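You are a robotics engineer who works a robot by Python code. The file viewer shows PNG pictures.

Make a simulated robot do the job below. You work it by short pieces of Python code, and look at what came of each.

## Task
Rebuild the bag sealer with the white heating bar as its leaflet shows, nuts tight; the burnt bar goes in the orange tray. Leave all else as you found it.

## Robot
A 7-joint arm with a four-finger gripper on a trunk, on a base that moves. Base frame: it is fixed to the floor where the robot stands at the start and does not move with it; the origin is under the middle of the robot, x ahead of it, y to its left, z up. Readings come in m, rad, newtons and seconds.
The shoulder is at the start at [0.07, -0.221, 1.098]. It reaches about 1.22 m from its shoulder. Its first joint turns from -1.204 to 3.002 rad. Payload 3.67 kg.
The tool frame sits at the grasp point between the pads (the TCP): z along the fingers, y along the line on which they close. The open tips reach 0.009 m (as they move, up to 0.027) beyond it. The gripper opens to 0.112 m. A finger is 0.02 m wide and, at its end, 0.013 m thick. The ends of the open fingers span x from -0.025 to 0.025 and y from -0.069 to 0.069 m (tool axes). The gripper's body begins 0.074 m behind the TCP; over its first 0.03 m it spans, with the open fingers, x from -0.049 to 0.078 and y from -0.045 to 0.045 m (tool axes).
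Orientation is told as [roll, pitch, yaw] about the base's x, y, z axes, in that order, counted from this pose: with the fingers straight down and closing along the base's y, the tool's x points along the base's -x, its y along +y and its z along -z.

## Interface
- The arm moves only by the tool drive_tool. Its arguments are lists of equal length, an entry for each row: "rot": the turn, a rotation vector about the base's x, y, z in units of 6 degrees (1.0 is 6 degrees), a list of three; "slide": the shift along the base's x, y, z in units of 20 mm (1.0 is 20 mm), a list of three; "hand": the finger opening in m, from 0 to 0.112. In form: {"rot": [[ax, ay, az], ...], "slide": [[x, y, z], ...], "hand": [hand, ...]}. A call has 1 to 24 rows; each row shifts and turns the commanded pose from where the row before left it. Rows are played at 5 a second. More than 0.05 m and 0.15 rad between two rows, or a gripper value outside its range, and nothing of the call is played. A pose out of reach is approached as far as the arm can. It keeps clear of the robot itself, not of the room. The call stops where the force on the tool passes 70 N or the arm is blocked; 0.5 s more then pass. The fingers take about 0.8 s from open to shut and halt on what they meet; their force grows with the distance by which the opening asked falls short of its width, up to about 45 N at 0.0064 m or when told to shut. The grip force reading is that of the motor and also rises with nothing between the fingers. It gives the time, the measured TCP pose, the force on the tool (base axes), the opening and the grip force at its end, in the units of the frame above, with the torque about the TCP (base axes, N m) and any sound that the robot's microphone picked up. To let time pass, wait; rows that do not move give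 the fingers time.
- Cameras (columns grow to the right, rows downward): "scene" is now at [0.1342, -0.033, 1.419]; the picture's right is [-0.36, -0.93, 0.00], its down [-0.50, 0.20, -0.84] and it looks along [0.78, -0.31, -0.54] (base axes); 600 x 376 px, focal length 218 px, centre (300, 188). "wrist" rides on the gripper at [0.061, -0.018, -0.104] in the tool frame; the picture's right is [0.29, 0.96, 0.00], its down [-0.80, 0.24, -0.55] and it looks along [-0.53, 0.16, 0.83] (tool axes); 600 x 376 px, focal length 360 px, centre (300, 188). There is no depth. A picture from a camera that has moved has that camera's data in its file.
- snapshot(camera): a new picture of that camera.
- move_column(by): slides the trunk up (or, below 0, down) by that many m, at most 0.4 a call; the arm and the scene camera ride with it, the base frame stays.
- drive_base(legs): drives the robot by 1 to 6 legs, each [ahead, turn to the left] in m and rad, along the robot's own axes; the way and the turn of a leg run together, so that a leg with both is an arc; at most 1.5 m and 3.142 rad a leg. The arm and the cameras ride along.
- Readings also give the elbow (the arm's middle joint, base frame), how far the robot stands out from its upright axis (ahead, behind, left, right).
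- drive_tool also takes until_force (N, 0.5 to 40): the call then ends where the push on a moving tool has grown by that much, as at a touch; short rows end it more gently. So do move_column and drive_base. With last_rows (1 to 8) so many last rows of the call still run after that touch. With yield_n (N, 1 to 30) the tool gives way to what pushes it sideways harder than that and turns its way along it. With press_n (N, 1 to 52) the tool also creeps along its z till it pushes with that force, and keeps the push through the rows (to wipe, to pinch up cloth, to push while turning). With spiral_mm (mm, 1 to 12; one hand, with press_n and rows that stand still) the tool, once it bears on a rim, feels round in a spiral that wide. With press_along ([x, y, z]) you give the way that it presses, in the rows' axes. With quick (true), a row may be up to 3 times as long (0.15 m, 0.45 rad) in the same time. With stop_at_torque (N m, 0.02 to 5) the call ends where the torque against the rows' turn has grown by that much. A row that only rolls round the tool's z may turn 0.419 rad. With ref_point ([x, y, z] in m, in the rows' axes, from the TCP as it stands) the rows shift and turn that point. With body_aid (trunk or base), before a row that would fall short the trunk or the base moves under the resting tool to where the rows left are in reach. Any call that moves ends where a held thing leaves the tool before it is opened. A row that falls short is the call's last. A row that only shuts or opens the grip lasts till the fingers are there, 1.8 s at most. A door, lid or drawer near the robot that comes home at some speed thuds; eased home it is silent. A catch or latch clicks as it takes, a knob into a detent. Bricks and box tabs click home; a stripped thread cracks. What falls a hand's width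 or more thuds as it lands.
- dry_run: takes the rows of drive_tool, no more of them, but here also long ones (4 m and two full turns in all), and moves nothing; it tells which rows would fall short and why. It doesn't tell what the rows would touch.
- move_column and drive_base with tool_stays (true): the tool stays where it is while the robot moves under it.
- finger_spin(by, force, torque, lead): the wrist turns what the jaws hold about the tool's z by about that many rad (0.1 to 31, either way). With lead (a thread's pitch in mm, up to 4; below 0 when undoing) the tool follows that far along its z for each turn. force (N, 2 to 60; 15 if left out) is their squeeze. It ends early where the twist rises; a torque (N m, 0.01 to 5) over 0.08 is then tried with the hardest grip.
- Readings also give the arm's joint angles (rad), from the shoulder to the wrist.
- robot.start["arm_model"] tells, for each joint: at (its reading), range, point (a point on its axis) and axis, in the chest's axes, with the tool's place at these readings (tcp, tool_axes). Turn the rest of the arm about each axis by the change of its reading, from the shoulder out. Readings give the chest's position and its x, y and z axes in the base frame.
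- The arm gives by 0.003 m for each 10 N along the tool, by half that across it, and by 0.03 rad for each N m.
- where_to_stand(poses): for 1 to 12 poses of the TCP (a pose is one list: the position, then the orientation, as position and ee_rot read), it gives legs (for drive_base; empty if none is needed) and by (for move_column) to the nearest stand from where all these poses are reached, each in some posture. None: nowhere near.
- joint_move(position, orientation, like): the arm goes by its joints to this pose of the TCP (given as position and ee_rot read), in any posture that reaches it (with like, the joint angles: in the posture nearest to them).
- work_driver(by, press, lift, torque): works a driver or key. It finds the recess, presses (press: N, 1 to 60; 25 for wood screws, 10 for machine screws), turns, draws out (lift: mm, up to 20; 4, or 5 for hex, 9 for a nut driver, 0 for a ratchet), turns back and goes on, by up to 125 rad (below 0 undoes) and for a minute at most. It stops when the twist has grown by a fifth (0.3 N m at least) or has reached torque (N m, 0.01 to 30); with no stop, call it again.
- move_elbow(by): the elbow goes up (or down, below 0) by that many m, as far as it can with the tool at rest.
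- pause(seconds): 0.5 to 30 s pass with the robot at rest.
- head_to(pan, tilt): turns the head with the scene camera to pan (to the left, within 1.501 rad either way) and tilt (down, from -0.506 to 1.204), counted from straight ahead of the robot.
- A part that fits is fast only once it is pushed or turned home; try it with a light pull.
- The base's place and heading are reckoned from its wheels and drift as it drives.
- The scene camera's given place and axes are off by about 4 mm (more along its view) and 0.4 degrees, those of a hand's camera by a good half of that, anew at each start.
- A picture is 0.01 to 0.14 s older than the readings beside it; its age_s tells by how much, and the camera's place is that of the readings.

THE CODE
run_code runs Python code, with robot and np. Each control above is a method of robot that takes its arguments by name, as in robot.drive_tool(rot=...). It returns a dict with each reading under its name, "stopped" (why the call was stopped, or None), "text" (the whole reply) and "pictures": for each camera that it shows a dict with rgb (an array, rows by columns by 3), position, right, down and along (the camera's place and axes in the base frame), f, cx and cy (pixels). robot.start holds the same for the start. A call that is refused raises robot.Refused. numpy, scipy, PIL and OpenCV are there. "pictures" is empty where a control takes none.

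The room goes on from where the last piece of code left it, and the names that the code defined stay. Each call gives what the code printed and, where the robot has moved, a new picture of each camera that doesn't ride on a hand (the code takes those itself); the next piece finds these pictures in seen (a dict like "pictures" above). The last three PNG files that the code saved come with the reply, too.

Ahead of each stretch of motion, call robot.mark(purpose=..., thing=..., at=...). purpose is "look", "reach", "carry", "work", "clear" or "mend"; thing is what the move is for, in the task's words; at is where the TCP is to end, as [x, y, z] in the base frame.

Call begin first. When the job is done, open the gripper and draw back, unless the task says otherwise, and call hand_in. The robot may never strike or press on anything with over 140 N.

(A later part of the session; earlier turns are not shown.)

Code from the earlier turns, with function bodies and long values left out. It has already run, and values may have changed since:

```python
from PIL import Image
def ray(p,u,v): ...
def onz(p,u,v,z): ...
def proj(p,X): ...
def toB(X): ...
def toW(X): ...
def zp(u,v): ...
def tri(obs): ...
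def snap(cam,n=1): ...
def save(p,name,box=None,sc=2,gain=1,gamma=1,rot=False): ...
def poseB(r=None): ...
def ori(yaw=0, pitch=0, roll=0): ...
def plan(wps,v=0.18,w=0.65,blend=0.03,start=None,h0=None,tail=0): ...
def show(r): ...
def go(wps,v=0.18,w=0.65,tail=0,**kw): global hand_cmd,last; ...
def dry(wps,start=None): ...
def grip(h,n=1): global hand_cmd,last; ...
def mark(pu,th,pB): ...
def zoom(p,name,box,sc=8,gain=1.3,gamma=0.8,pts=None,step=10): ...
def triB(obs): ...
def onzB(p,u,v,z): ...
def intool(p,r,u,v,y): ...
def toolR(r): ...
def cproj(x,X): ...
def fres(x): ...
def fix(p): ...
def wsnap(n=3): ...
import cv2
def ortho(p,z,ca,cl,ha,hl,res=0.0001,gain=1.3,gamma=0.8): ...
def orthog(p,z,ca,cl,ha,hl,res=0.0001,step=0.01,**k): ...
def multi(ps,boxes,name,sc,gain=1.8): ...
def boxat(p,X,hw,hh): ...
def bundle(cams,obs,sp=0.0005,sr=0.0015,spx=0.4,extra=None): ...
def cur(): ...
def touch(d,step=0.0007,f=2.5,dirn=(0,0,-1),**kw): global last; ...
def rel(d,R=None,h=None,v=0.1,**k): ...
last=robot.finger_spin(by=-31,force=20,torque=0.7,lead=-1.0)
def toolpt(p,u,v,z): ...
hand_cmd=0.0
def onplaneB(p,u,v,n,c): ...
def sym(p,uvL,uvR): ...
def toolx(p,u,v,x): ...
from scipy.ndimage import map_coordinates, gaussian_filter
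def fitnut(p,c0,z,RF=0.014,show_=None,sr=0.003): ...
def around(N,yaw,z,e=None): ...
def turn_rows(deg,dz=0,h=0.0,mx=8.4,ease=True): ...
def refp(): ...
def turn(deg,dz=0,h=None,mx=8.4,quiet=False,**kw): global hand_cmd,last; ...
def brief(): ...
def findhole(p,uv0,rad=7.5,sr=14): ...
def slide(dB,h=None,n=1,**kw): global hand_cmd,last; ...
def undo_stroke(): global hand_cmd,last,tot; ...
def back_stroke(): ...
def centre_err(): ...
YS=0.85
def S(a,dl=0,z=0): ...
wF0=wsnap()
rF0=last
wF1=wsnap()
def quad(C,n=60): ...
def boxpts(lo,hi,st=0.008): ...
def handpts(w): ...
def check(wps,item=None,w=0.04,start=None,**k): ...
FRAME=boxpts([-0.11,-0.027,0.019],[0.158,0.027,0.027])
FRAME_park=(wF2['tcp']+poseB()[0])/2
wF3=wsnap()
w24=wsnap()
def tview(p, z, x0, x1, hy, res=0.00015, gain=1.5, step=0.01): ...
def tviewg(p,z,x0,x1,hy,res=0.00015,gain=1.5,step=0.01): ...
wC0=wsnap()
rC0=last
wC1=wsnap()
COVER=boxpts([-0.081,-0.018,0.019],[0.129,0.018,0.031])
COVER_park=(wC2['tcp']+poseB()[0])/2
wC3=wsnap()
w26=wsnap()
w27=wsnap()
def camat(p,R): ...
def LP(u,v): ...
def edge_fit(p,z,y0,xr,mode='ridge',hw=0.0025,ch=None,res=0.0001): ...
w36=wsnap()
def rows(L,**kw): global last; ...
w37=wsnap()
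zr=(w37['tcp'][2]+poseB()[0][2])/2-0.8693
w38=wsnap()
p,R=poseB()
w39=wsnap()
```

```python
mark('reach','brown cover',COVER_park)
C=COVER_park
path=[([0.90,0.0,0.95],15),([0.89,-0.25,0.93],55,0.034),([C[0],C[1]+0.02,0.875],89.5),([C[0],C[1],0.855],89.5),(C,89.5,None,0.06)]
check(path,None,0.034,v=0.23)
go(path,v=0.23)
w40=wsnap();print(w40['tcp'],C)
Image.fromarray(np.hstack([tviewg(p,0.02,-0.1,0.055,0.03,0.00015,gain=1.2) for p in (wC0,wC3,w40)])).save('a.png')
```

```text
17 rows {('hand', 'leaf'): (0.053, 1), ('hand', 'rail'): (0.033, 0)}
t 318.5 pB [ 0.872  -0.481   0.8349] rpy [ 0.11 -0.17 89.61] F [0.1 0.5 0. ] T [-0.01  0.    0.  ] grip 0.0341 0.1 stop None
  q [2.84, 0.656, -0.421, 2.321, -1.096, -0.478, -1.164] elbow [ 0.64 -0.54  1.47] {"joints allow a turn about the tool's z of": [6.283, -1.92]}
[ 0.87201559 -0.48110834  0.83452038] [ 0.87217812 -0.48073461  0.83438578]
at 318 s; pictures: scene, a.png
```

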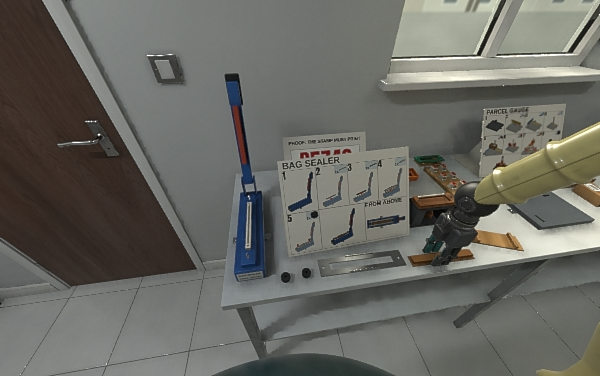

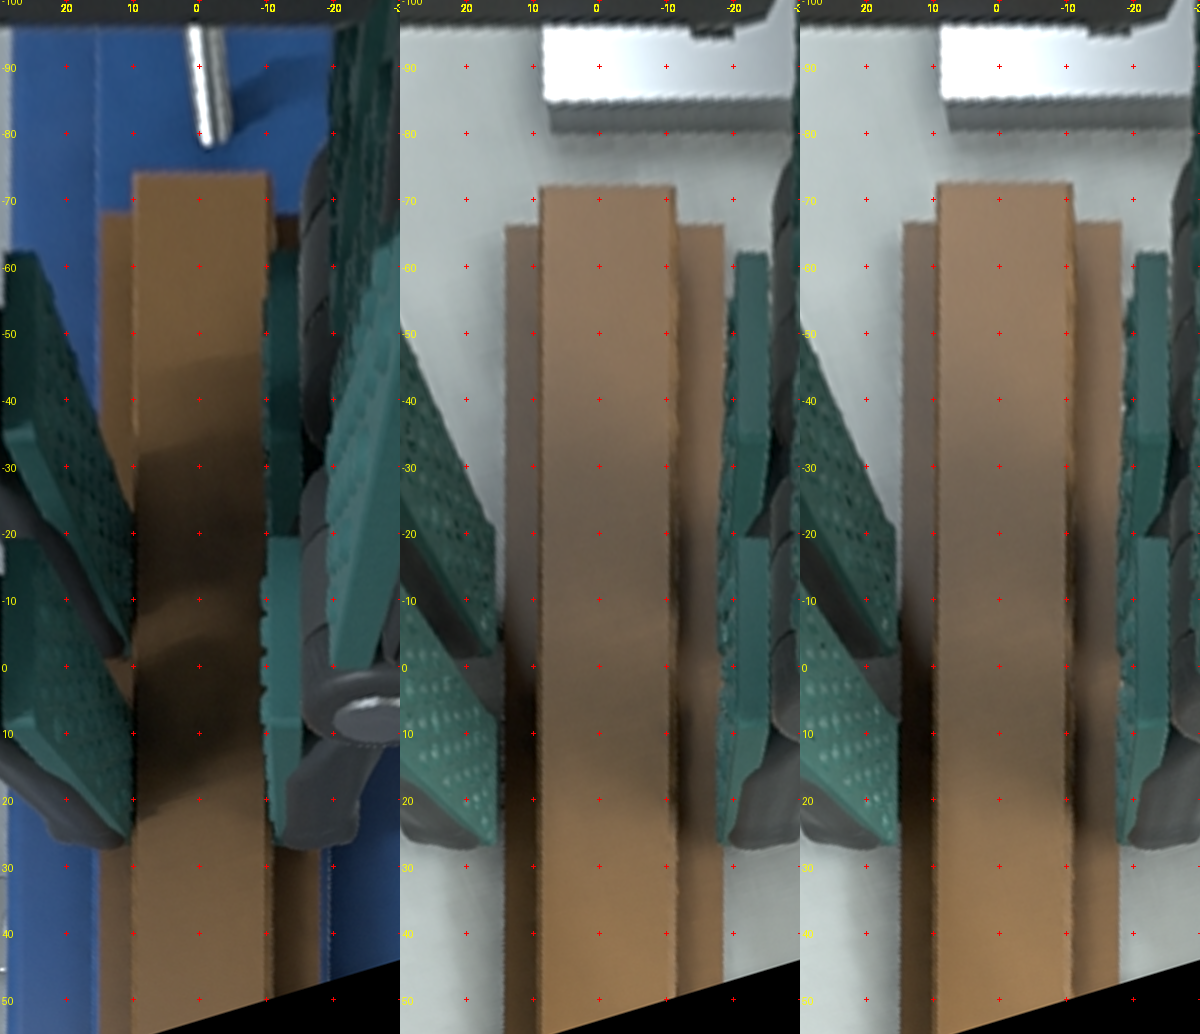

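```python
slide([0.0007,0,-0.0009],0.028)
grip(0.016,2)
CG=(wC0['tcp']+poseB(rC0)[0])/2;print(CG)
mark('carry','brown cover',CG)
p,R=poseB()
path=[([p[0],p[1],0.86],90,None,0.09),([0.885,-0.3,0.92],88),([0.885,-0.16,0.935],80),([0.868,0.0,0.942],45),([0.90,0.085,0.942],8),([1.035,0.086,0.938],YS),([*CG[:2],0.918],YS,None,0.07)]
check(path,COVER,0.02,v=0.25,w_=0) if False else check(path,COVER,0.02,v=0.25)
go(path,v=0.25,w=0.7)
w41=wsnap();print(w41['tcp'])
Image.fromarray(np.hstack([tviewg(p,p['tcp'][2]-0.8693,-0.14,0.055,0.055,0.00022,gain=1.6) for p in (wC0,wC1,w41)])).save('a.png')
multi([wC1,w41],[(180,0,420,330)]*2,'b.png',3.2,1.5)
```

```text
t 320.4 pB [ 0.873  -0.4817  0.8329] rpy [ 0.23  0.   89.61] F [-0.3  0.5 -0.3] T [-0.04  0.02  0.06] grip 0.0211 26.9 stop None
  q [2.834, 0.653, -0.419, 2.32, -1.098, -0.475, -1.159] elbow [ 0.65 -0.54  1.47] {'mean force': [-0.19, 0.0, -0.12], "joints allow a turn about the tool's z of": [6.283, -1.92]}
[1.0551743  0.08563079 0.90321789]
25 rows {('item', 'leaf'): (0.06, 11), ('item', 'rail'): (0.003, 24), ('item', 'sealer'): (0.034, 24), ('hand', 'rail'): (0.002, 24), ('hand', 'leaf'): (0.051, 23), ('hand', 'sealer'): (0.038, 24), ('item', 'lever'): (0.049, 24)}
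t 325.7 pB [1.0555 0.0861 0.9178] rpy [-0.23  0.11  0.86] F [-0.   0.5 -1.3] T [-0.02 -0.02 -0.02] grip 0.0211 26.5 stop None
  q [2.555, -0.208, 0.454, 1.895, -0.15, -0.646, 0.604] elbow [ 0.8  -0.09  1.5 ] {"joints allow a turn about the tool's z of": [0.175, -4.363]}
[1.0554242  0.08504357 0.91896692]
at 326 s; pictures: scene, a.png, b.png
```

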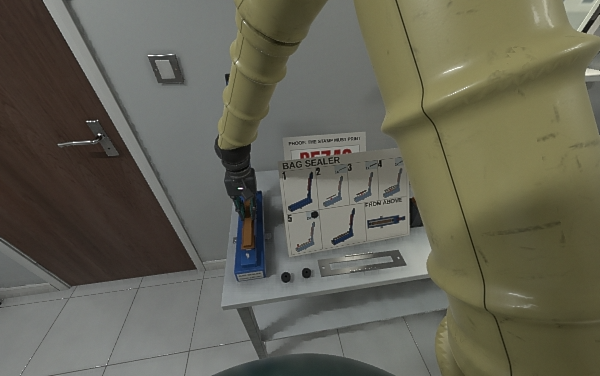

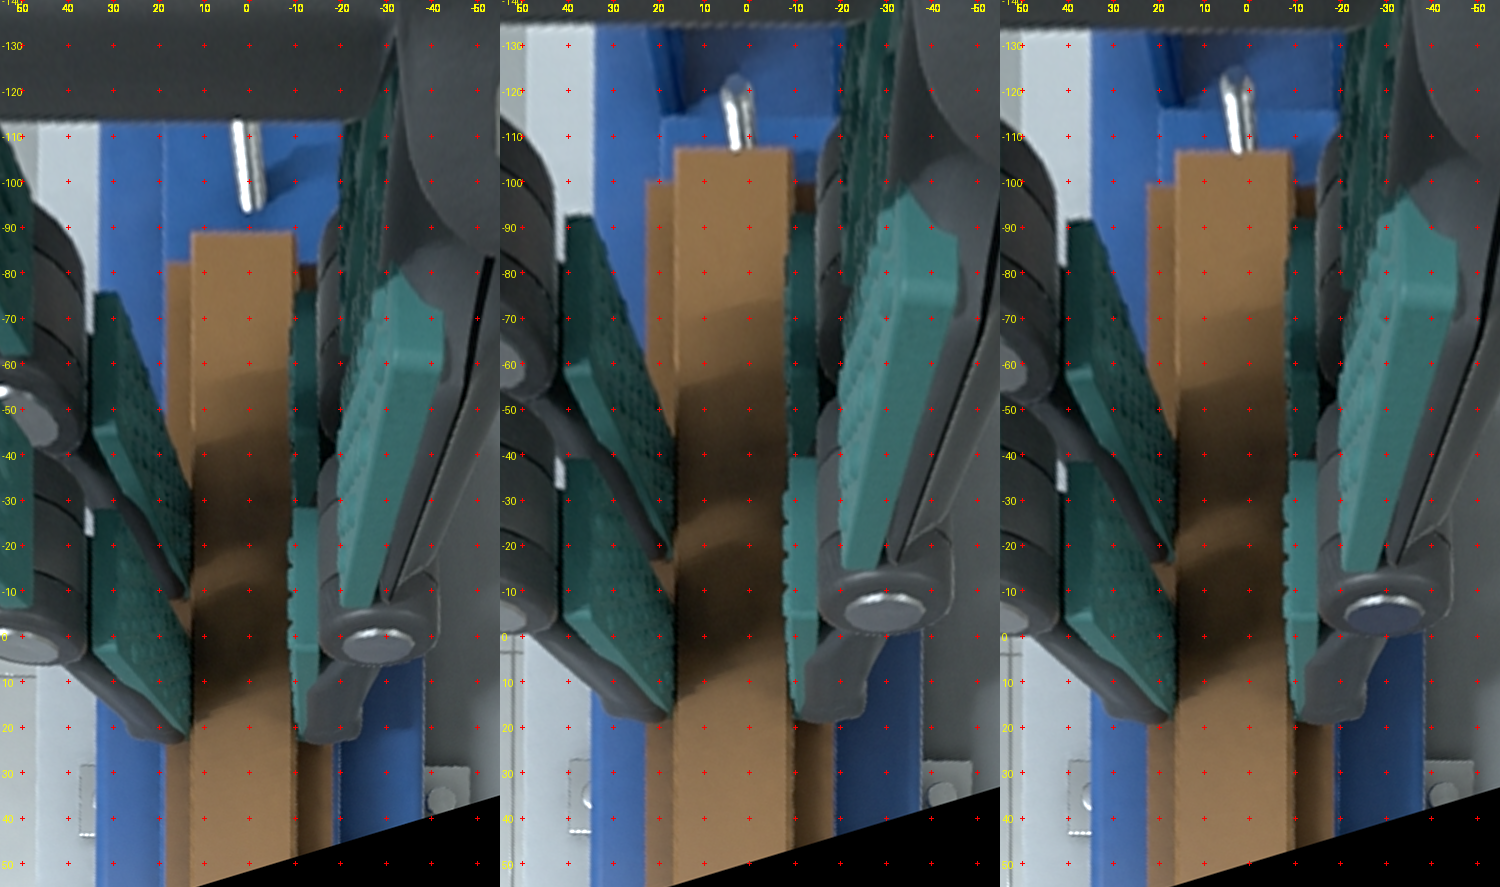

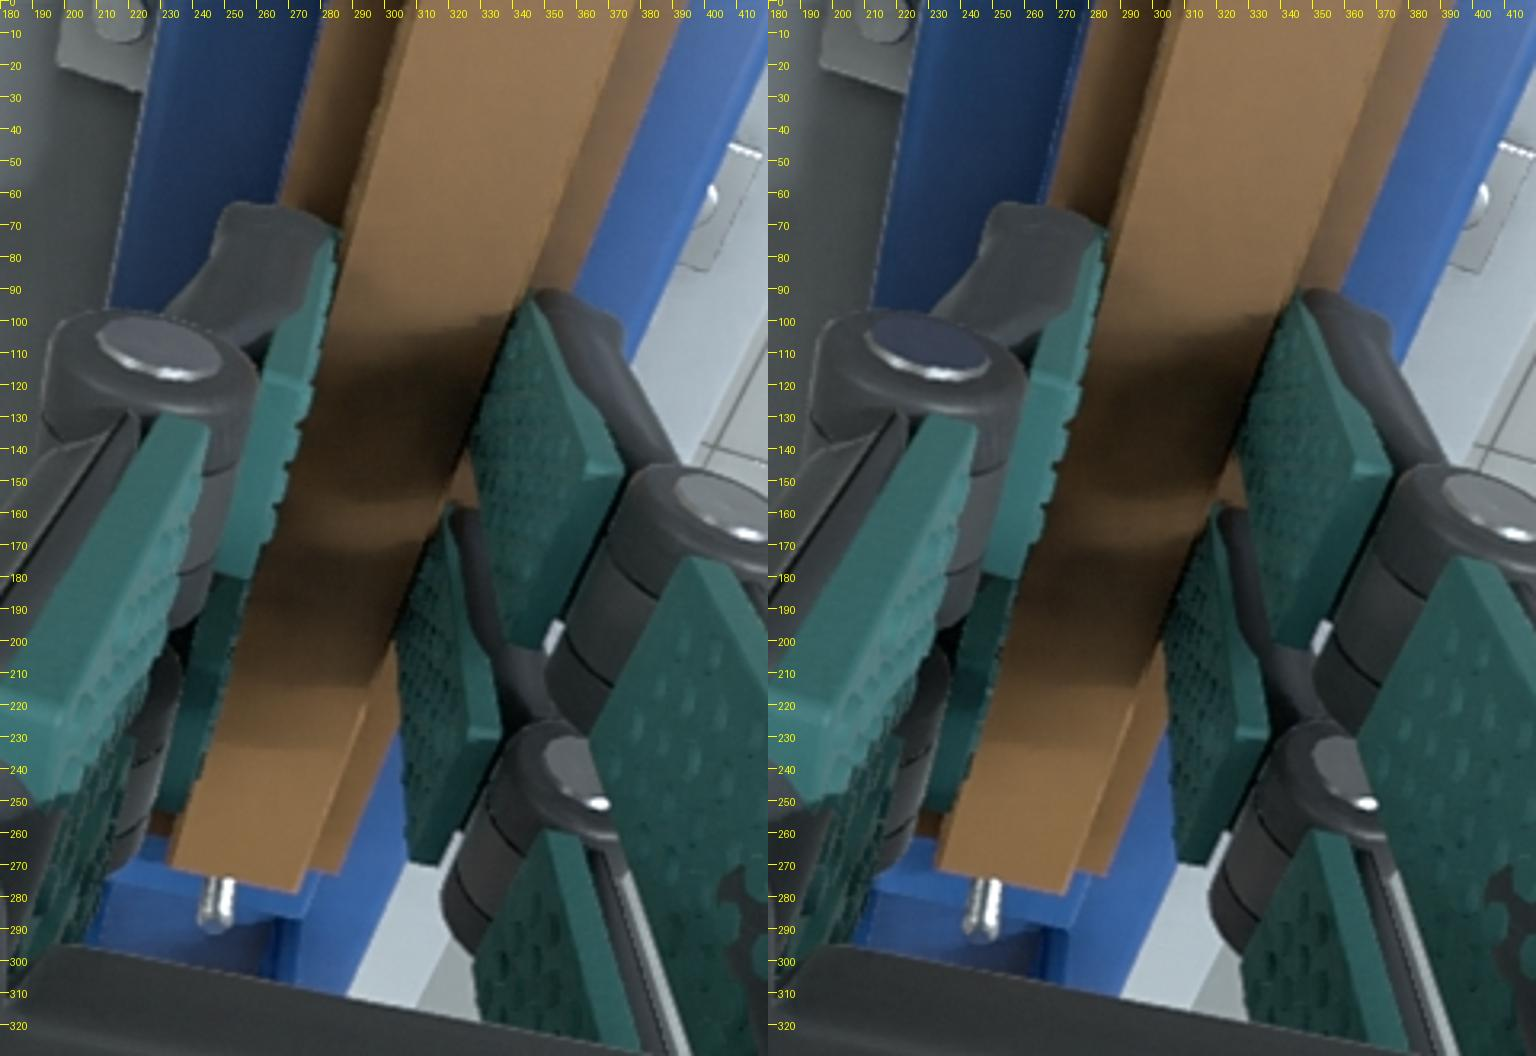

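```python
rows([([-0.0002,0.0005,-0.002],[0.15,0,0.15])]+[([0,0,-0.0015],)]+[([0,0,-0.001],)]*15,until_force=4)
w42=wsnap();print(w42['tcp'])
Image.fromarray(np.hstack([tviewg(p,0.0335,-0.12,0.055,0.055,0.00016,gain=1.6) for p in (wC0,w42)])).save('a.png')
```

```text
t 329.6 pB [1.0536 0.0885 0.9034] rpy [-0.17  0.06  0.86] F [-0.3 -0.9  0.6] T [-0.01 -0.09  0.  ] grip 0.0211 26.6 stop stopped in row 17: the force on the tool changed by as much as was asked; the commanded pose now lies on the row's line, as far along as the tool got
  q [2.538, -0.22, 0.447, 1.895, -0.15, -0.621, 0.606] elbow [ 0.8  -0.09  1.5 ] {"joints allow a turn about the tool's z of": [0.0, -4.363], 'stopped in row 17': "the force on the tool changed by as much as was asked; the commanded pose now lies on the row's line, as far along as the tool got"}
[1.05541972 0.08804741 0.90319301]
at 330 s; pictures: scene, a.png
```

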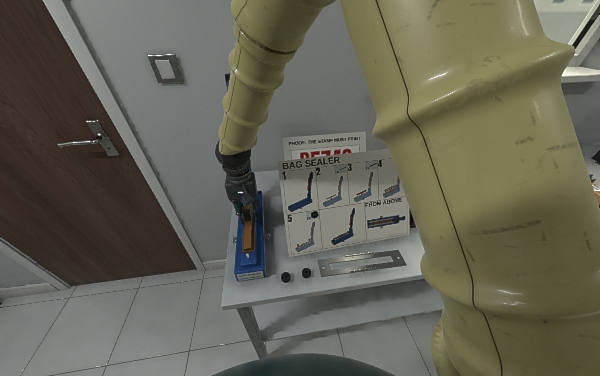

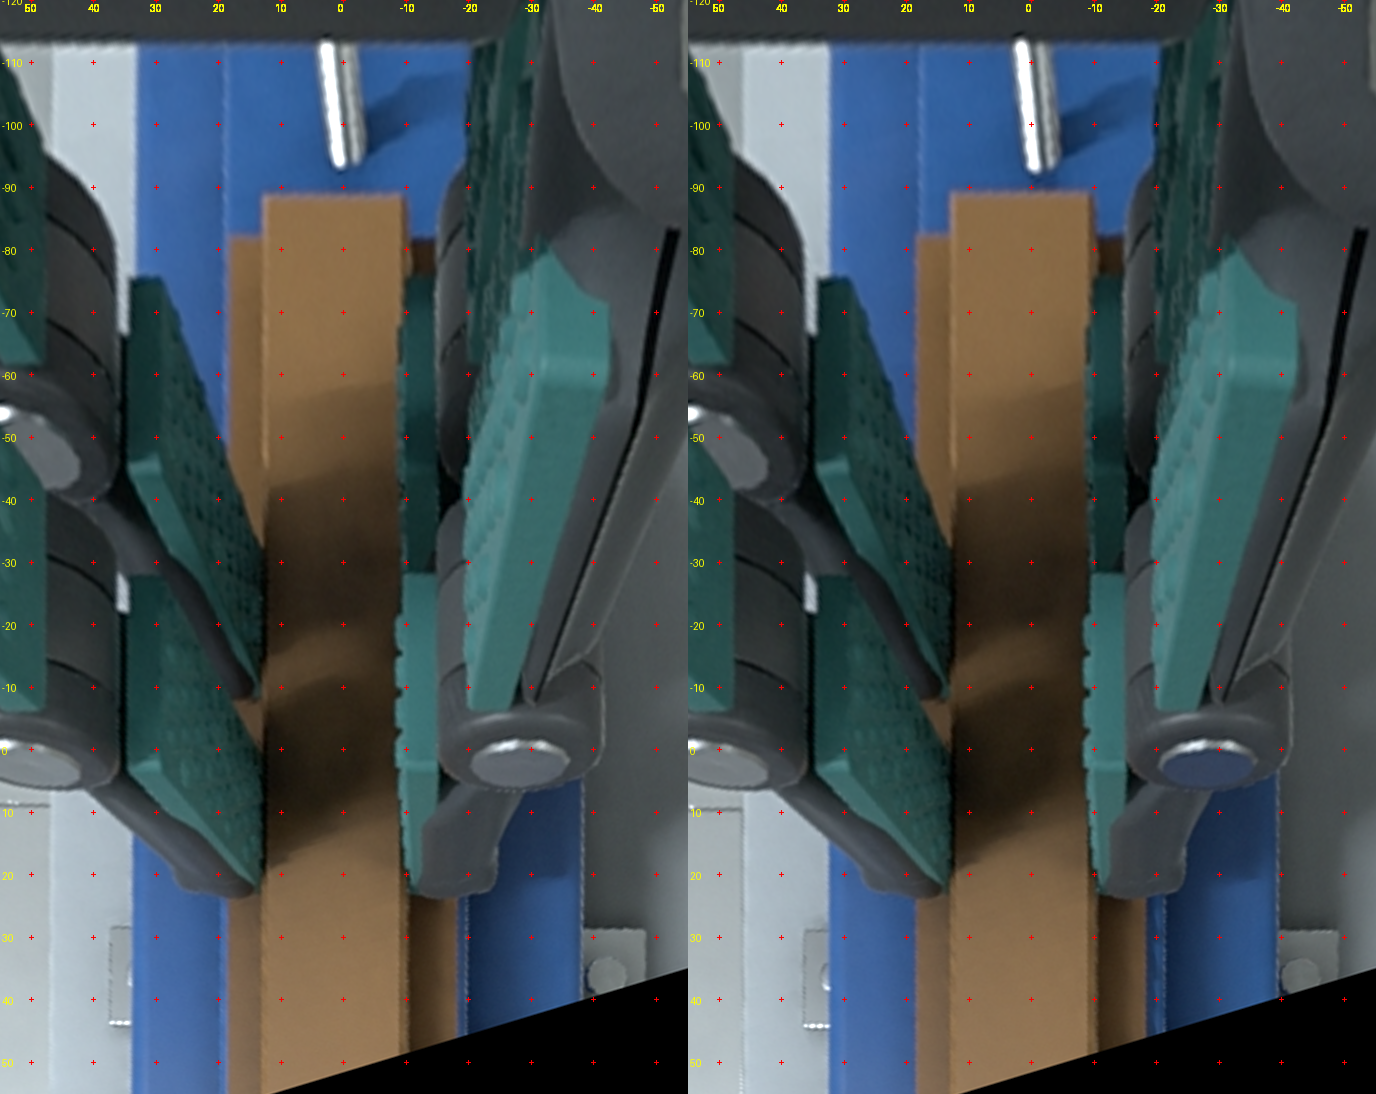

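```python
rows([([-0.0005,-0.0006,0],)]*2)
w43=wsnap();print(w43['tcp'])
for p in (wC0,w42,w43):
    edge_fit(p,0.0335,0.019,[(-0.11,-0.088)]);edge_fit(p,0.0335,-0.0208,[(0.025,0.046)],hw=0.002,ch=[0,0,1])
Image.fromarray(np.hstack([tviewg(p,0.0335,-0.12,0.055,0.055,0.00016,gain=1.6) for p in (wC0,w43)])).save('a.png')
```

```text
t 330.5 pB [1.0534 0.0854 0.9025] rpy [-0.23  0.11  0.86] F [0.  0.2 0.3] T [-0.01 -0.12  0.  ] grip 0.0211 27.1 stop None
  q [2.539, -0.218, 0.447, 1.902, -0.15, -0.618, 0.606] elbow [ 0.8  -0.09  1.5 ] {"joints allow a turn about the tool's z of": [0.0, -4.363]}
[1.05258087 0.0852138  0.90453866]
  y0 19.85 mm  yaw -0.57 deg  mean 18.85 [18.8 18.9]
  y0 -19.70 mm  yaw -0.57 deg  mean -19.35 [-19.4 -19.3]
  y0 17.70 mm  yaw -0.00 deg  mean 17.70 [17.7 17.7]
  y0 -20.20 mm  yaw -0.00 deg  mean -20.20 [-20.2 -20.2]
  y0 19.00 mm  yaw 0.00 deg  mean 19.00 [19. 19.]
  y0 -19.50 mm  yaw 0.00 deg  mean -19.50 [-19.5 -19.5]
at 330 s; pictures: scene, a.png
```

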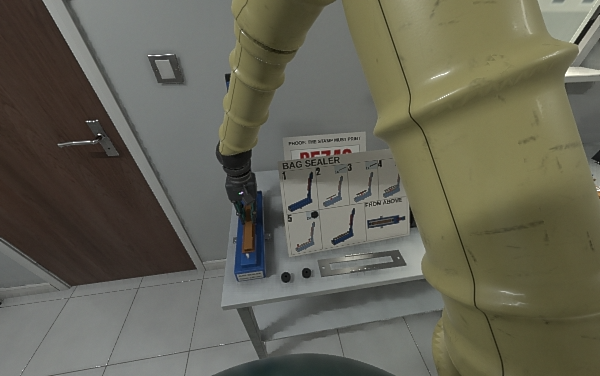

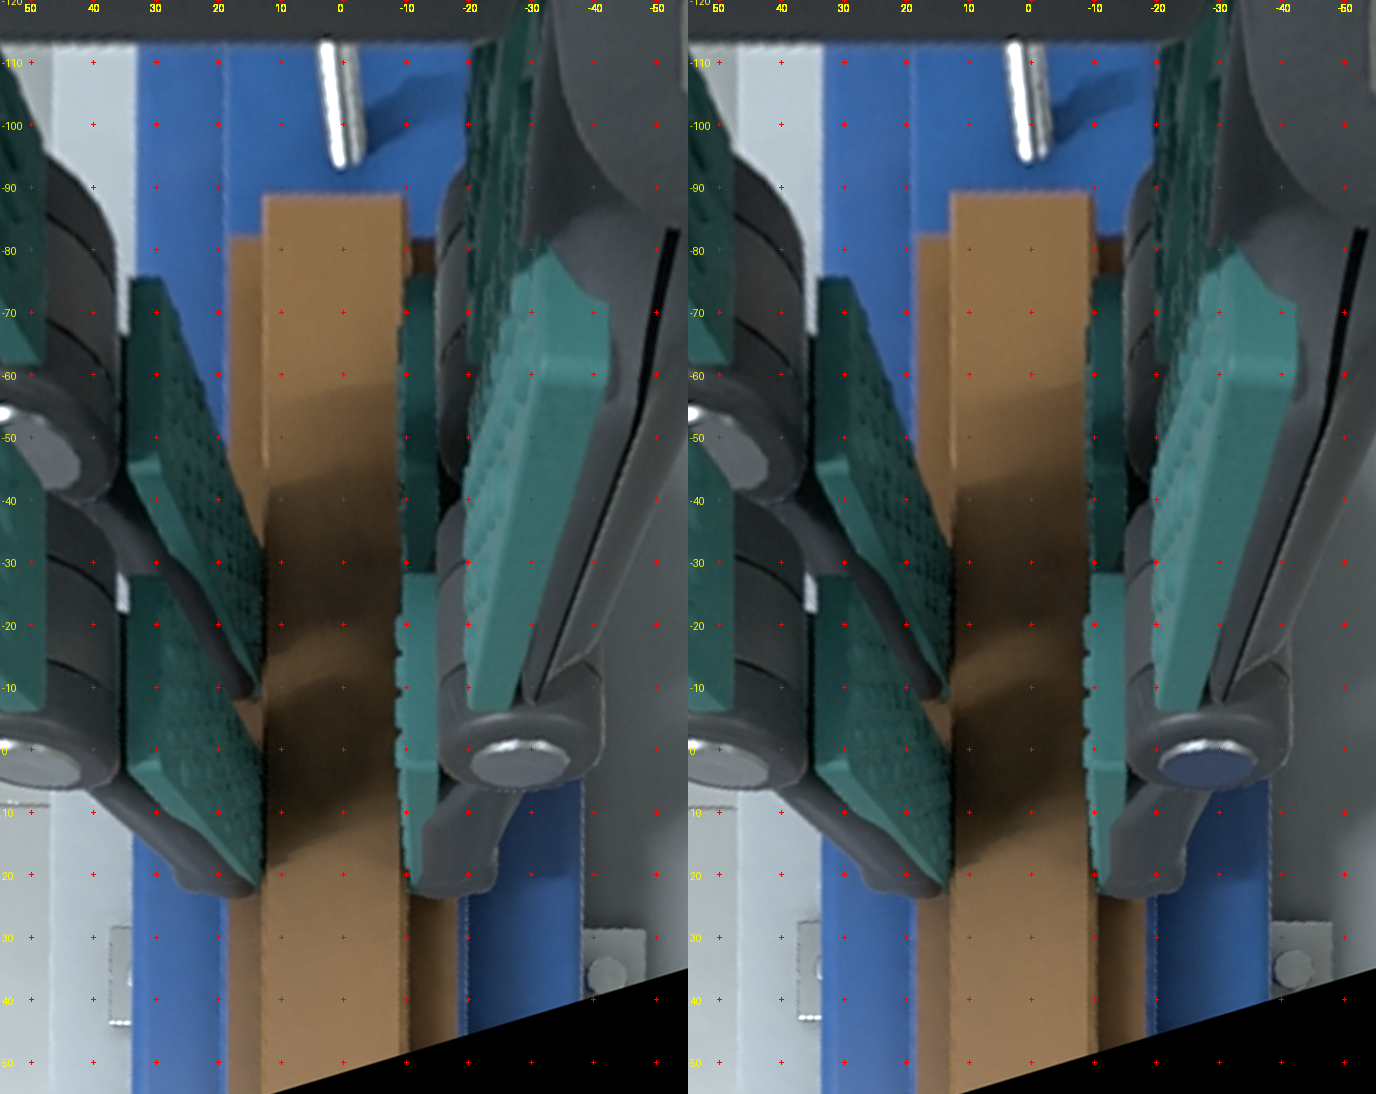

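```python
mark('clear','brown cover',[*CG[:2],0.94])
grip(0.034)
w44=wsnap()
F=FRAME_park+[0,0,-0.0008];p,R=poseB()
mark('reach','clamp frame',F)
path=[([p[0],p[1],0.93],None,None,0.1),([1.0,0.075,0.95],6),([0.90,-0.02,0.945],35,0.055),([0.885,-0.19,0.905],82,0.066),([F[0],F[1],0.865],90),(F,90,None,0.06)]
check(path,None,0.066,v=0.22)
go(path,v=0.22,w=0.7)
w45=wsnap();print(w45['tcp'],F)
Image.fromarray(np.hstack([tviewg(p,0.0235,-0.11,0.055,0.037,0.00015,gain=1.1) for p in (wF0,wF3,w45)])).save('a.png')
Image.fromarray(np.hstack([tviewg(p,0.0335,-0.12,0.055,0.045,0.00016,gain=1.6) for p in (w24,w44)])).save('b.png')
```

```text
t 331.2 pB [1.0536 0.0853 0.9022] rpy [-0.23  0.11  0.86] F [ 0.1 -0.5 -0.4] T [ 0.    0.   -0.03] grip 0.0343 0.0 stop None
  q [2.539, -0.218, 0.447, 1.902, -0.15, -0.618, 0.606] elbow [ 0.8  -0.09  1.5 ] {'mean force': [-0.14, -0.38, 0.52], "joints allow a turn about the tool's z of": [0.0, -4.363]}
19 rows {('hand', 'leaf'): (0.013, 18), ('hand', 'sealer'): (0.032, 0), ('hand', 'rail'): (0.003, 0)}
t 335.5 pB [ 0.8884 -0.2271  0.8283] rpy [ 0.29 -0.06 90.18] F [-0.9 -0.1 -0.2] T [-0.01 -0.   -0.02] grip 0.0665 0.1 stop None
  q [2.576, 0.293, 0.101, 2.463, -1.196, -0.325, -0.461] elbow [ 0.79 -0.36  1.5 ] {"joints allow a turn about the tool's z of": [5.061, -2.618]}
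[ 0.88792414 -0.22843338  0.82812577] [ 0.88978497 -0.22785886  0.8275188 ]
at 335 s; pictures: scene, a.png, b.png
```

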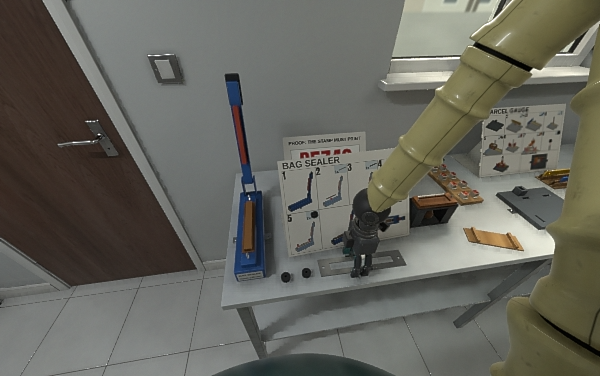

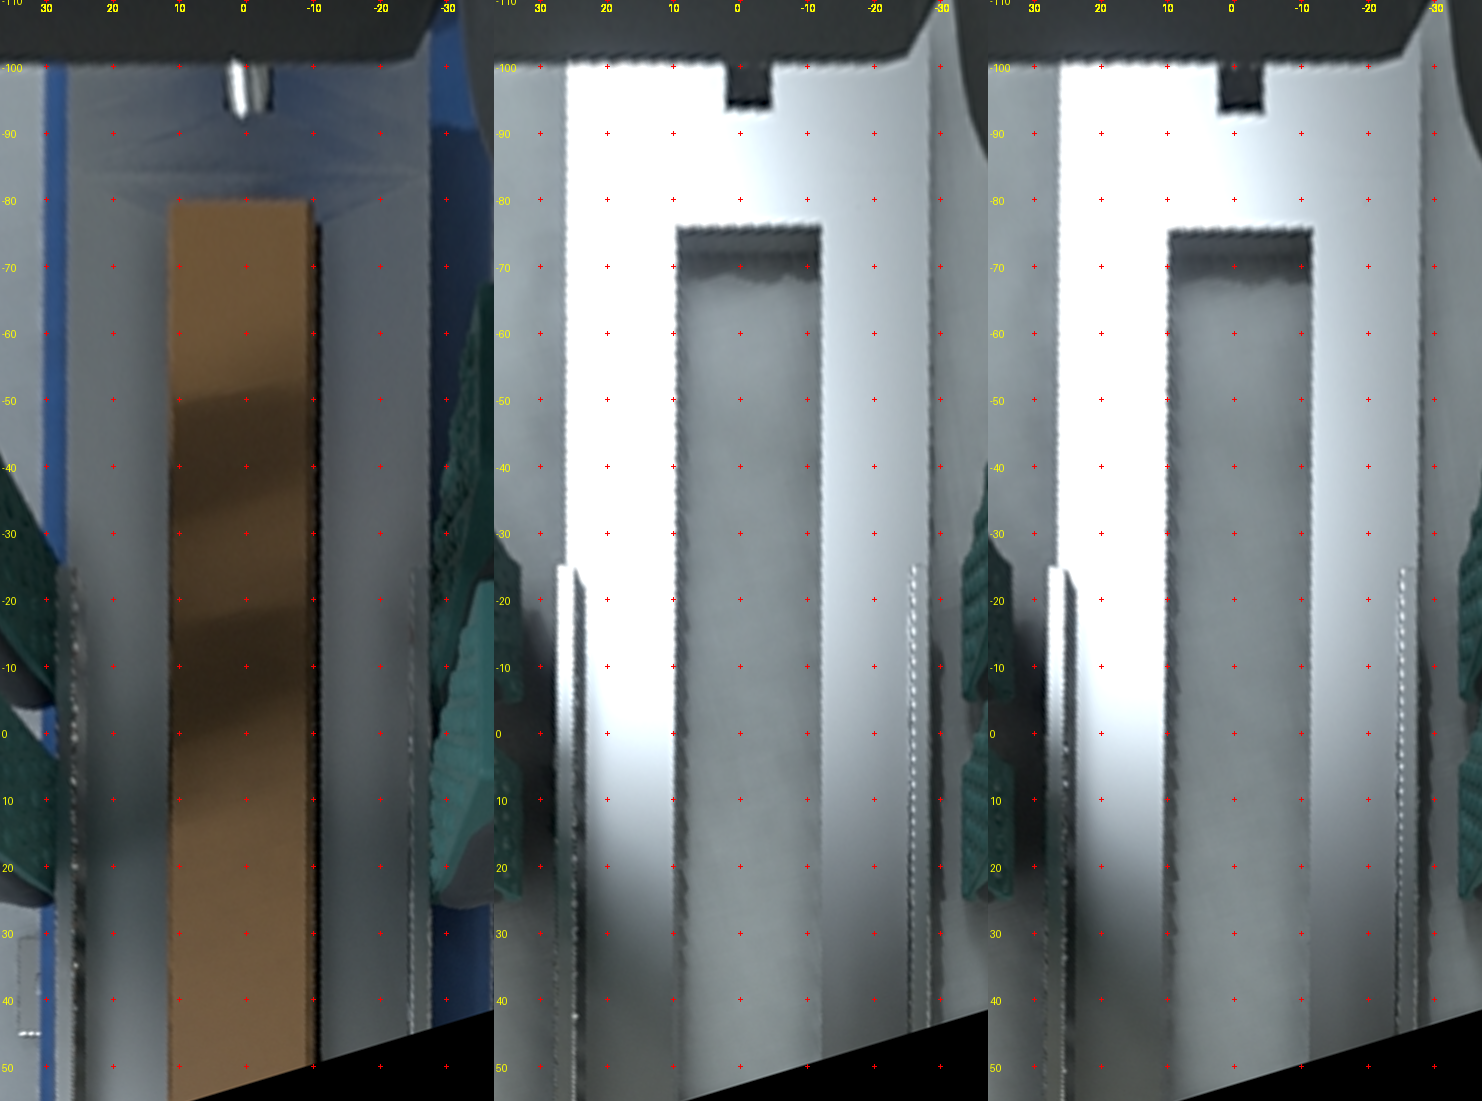

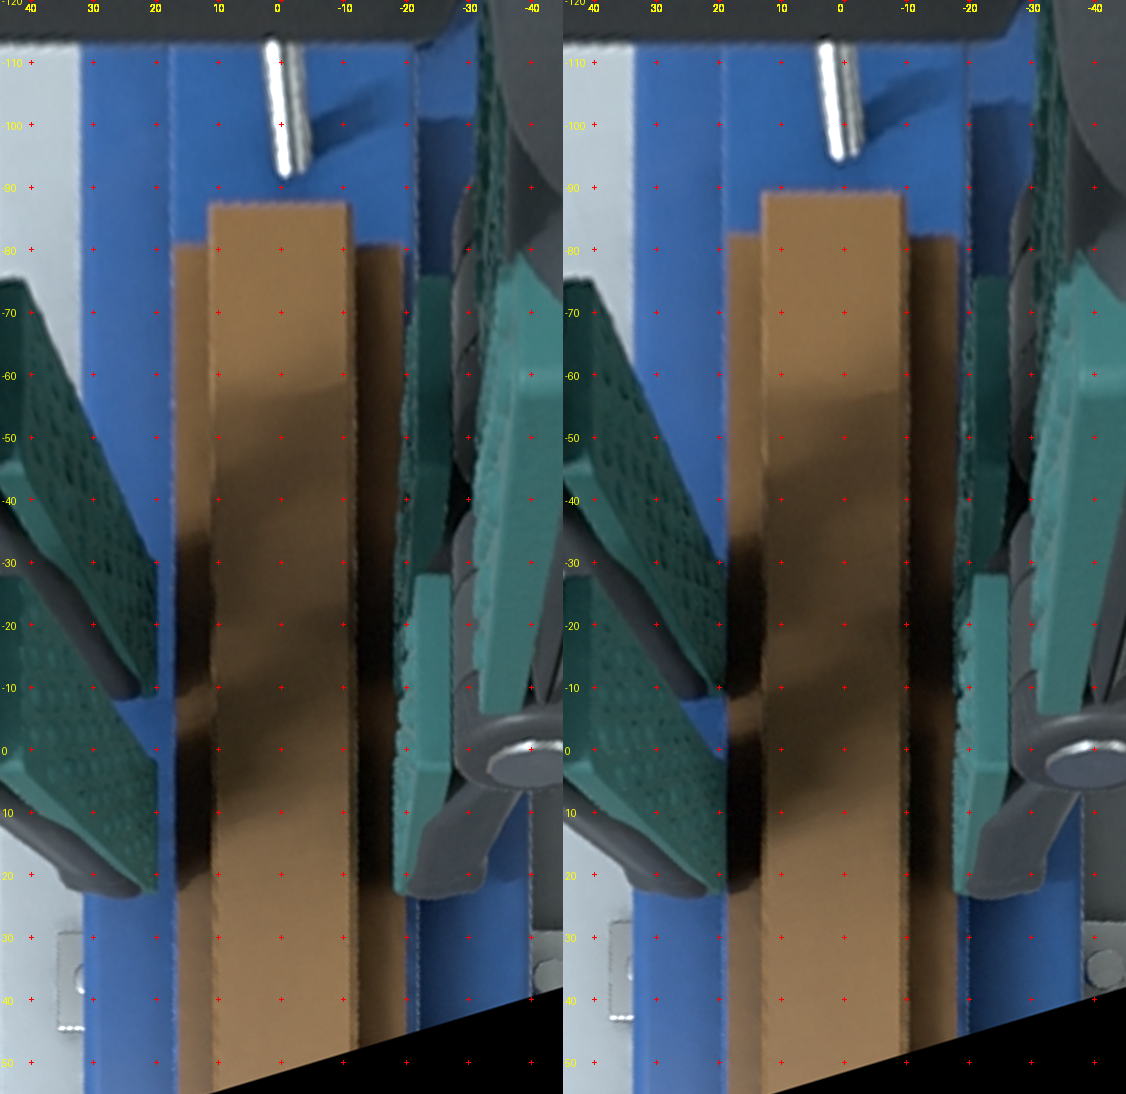

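```python
grip(0.0,2)
FG=(wF0['tcp']+poseB(rF0)[0])/2;print(FG)
mark('carry','clamp frame',FG)
p,R=poseB()
path=[([p[0],p[1],0.86],90,None,0.09),([p[0],p[1],0.89],90),([0.877,-0.16,0.925],82),([0.865,0.0,0.937],45),([0.90,0.085,0.937],8),([1.04,0.087,0.935],1.0),([*FG[:2],0.918],1.0,None,0.07)]
check(path,FRAME,0.054)
go(path)
w46=wsnap();print(w46['tcp'])
multi([wF1,w46],[(180,0,420,330)]*2,'b.png',3.2,1.5)
Image.fromarray(np.hstack([tviewg(p,0.0235,-0.11,0.055,0.045,0.00014,gain=1.8) for p in (wF1,w46)])).save('a.png')
```

```text
t 336.6 pB [ 0.8893 -0.2279  0.8291] rpy [ 0.29 -0.06 90.18] F [-0.1  0.7  0.8] T [-0.01 -0.03 -0.01] grip 0.0538 44.6 stop None
  q [2.576, 0.293, 0.101, 2.461, -1.194, -0.326, -0.463] elbow [ 0.79 -0.36  1.5 ] {'mean force': [-0.09, 0.26, 0.9], "joints allow a turn about the tool's z of": [5.061, -2.618]}
[1.05505954 0.08565796 0.90119238]
22 rows {('hand', 'leaf'): (0.021, 0), ('item', 'leaf'): (0.027, 0), ('item', 'nuts'): (0.028, 0), ('item', 'sealer'): (0.038, 21), ('item', 'rail'): (0.002, 21), ('hand', 'rail'): (0.004, 21), ('hand', 'sealer'): (0.039, 21), ('item', 'lever'): (0.02, 21)}
t 341.4 pB [1.0545 0.0875 0.9165] rpy [0.06 0.34 0.97] F [-5.1  0.8  1.7] T [0.01 0.16 0.04] grip 0.0538 44.6 stop None
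  q [2.559, -0.218, 0.443, 1.894, -0.119, -0.642, 0.576] elbow [ 0.79 -0.08  1.51] {"joints allow a turn about the tool's z of": [0.0, -4.363]}
[1.05519234 0.08758678 0.91925576]
at 341 s; pictures: scene, b.png, a.png
```

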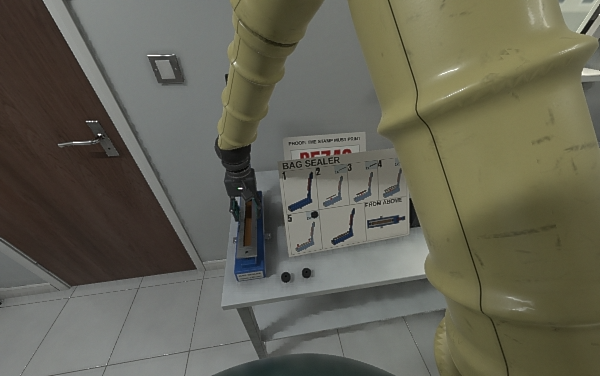

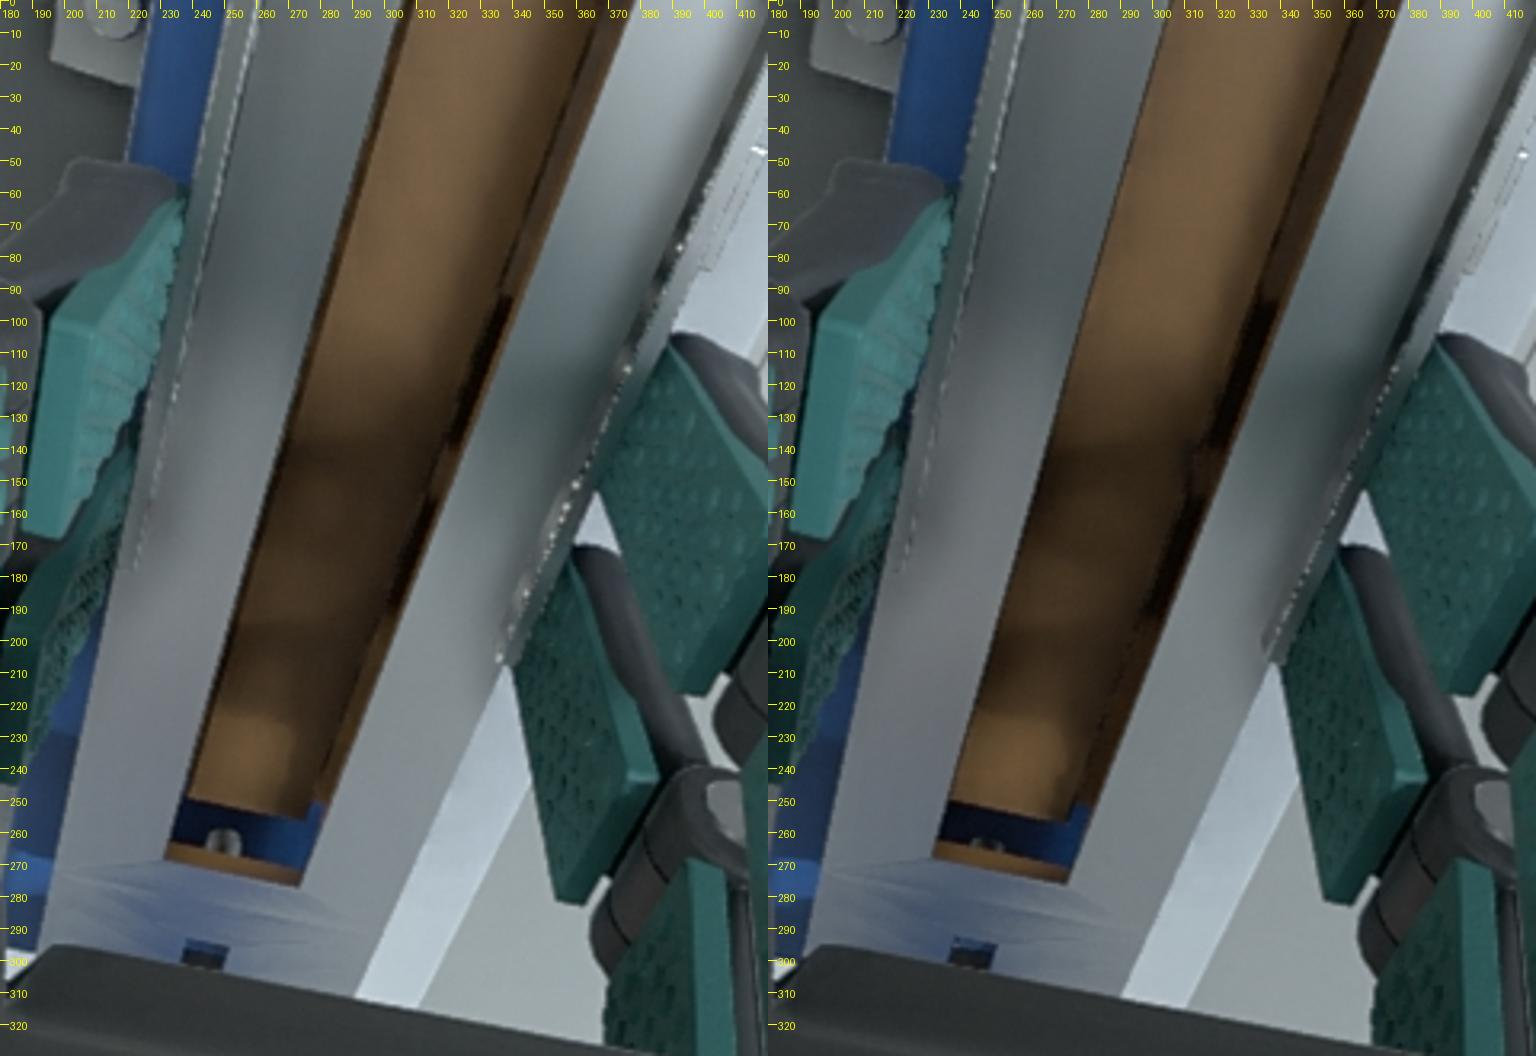

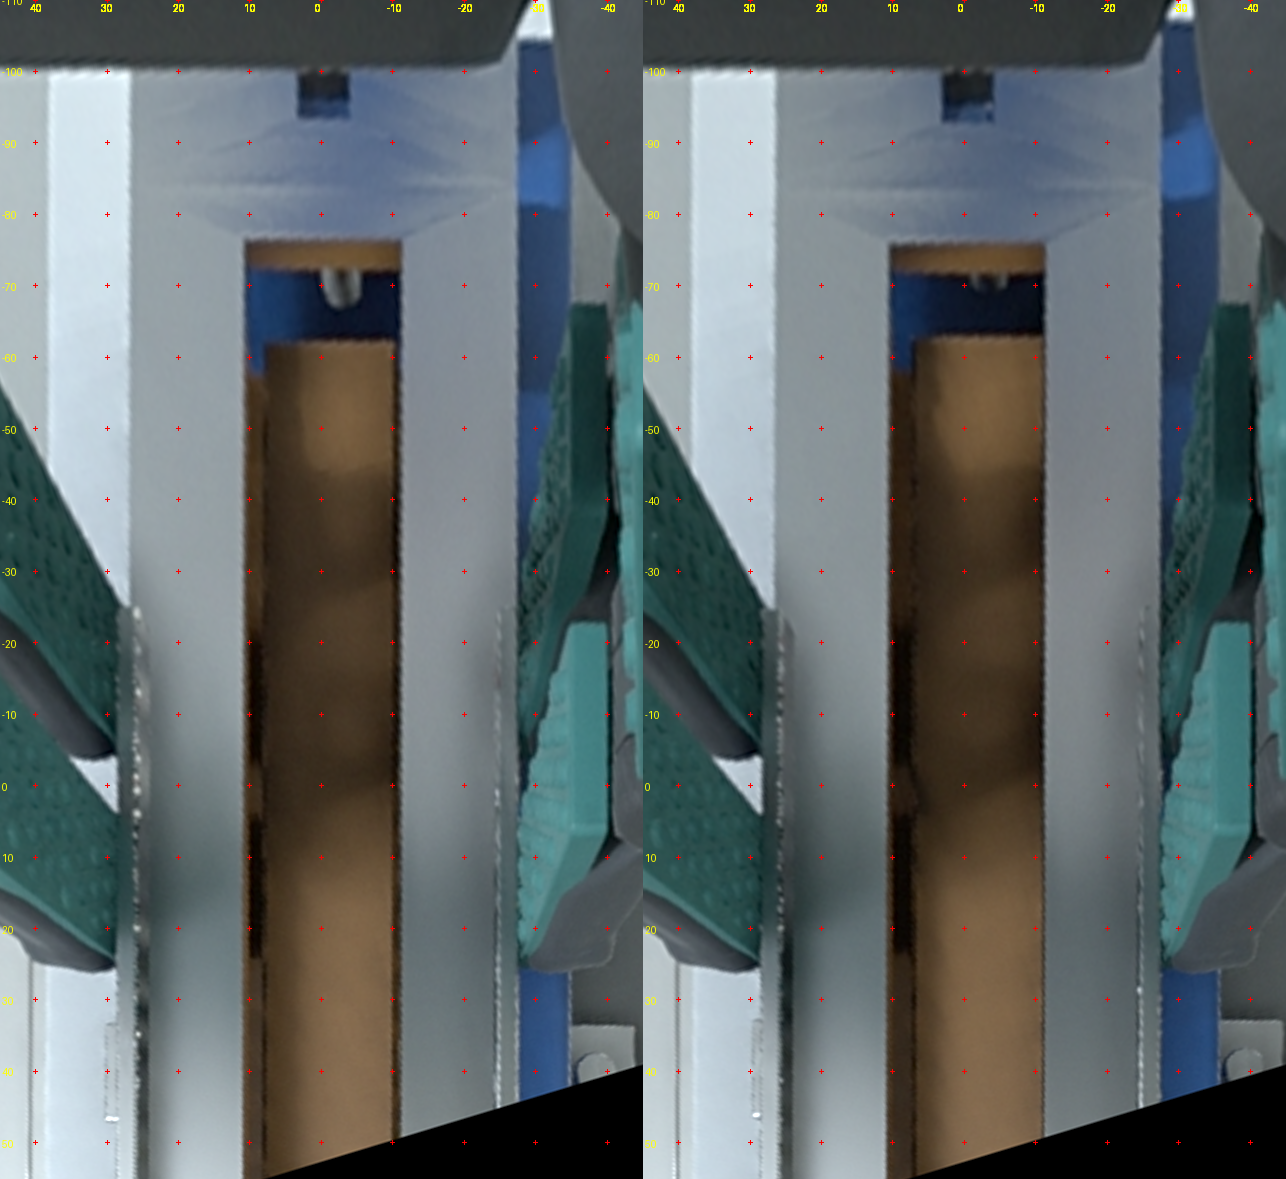

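```python
def patch_shift(p,q,z,ca,cl,ha,hl,res=0.0002,sr=0.004):
    def G(x):
        g=gaussian_filter(np.log(x.astype(np.float32).mean(2)+10),1.5);return np.hypot(*np.gradient(g)).astype(np.float32)
    A=G(ortho(p,z,ca,cl,ha,hl,res));B=G(ortho(q,z,ca,cl,ha+sr,hl+sr,res))
    m=cv2.matchTemplate(B,A,cv2.TM_CCOEFF_NORMED);i=np.unravel_index(m.argmax(),m.shape)
    return np.array([sr-i[0]*res,sr-i[1]*res]),round(float(m.max()),2)
def frame_state(q):
    d,sc=patch_shift(wF0,q,0.803,1.040,0.025,0.007,0.008)
    print('foot shift',(d*1000).round(1),sc)
    a,xs,ys=tview(q,0.0235,-0.098,-0.088,0.002,0.0001);pr=gaussian_filter(a.mean((1,2)),2);xh=xs[np.abs(np.gradient(pr))[25:].argmax()+25]
    pt=lambda p,x:p['tcp']+p['R']@np.array([x,0,0.026])
    for n,dx in (('rear',-0.0035),('front',0.2365)):
        print(n,((pt(q,xh+dx)-np.r_[d,0]-pt(wF0,XH0+dx))*1000).round(1),'xh',round(xh,4))
XH0=-0.0936
for q in (wF1,w46): frame_state(q)
Image.fromarray(np.hstack([orthog(p,0.803,1.035,0.03,0.02,0.02,0.0001,gain=1.8) for p in (wF0,wF1,w46)])).save('a.png')
Image.fromarray(np.hstack([orthog(p,0.8825,1.07,0.086,0.08,0.025,0.00013,gain=2.2) for p in (wF0,wF1,w46)])).save('b.png')
```

```text
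foot shift [-0.4 -0.4] 0.56
rear [ 0.3 -0.2 16.9] xh -0.0934
front [ 0.3 -0.2 16.8] xh -0.0934
foot shift [0.6 1.8] 0.7
rear [-1.1  0.4 17.2] xh -0.0929
front [-1.1  1.  18.4] xh -0.0929
at 341 s; pictures: a.png, b.png
```

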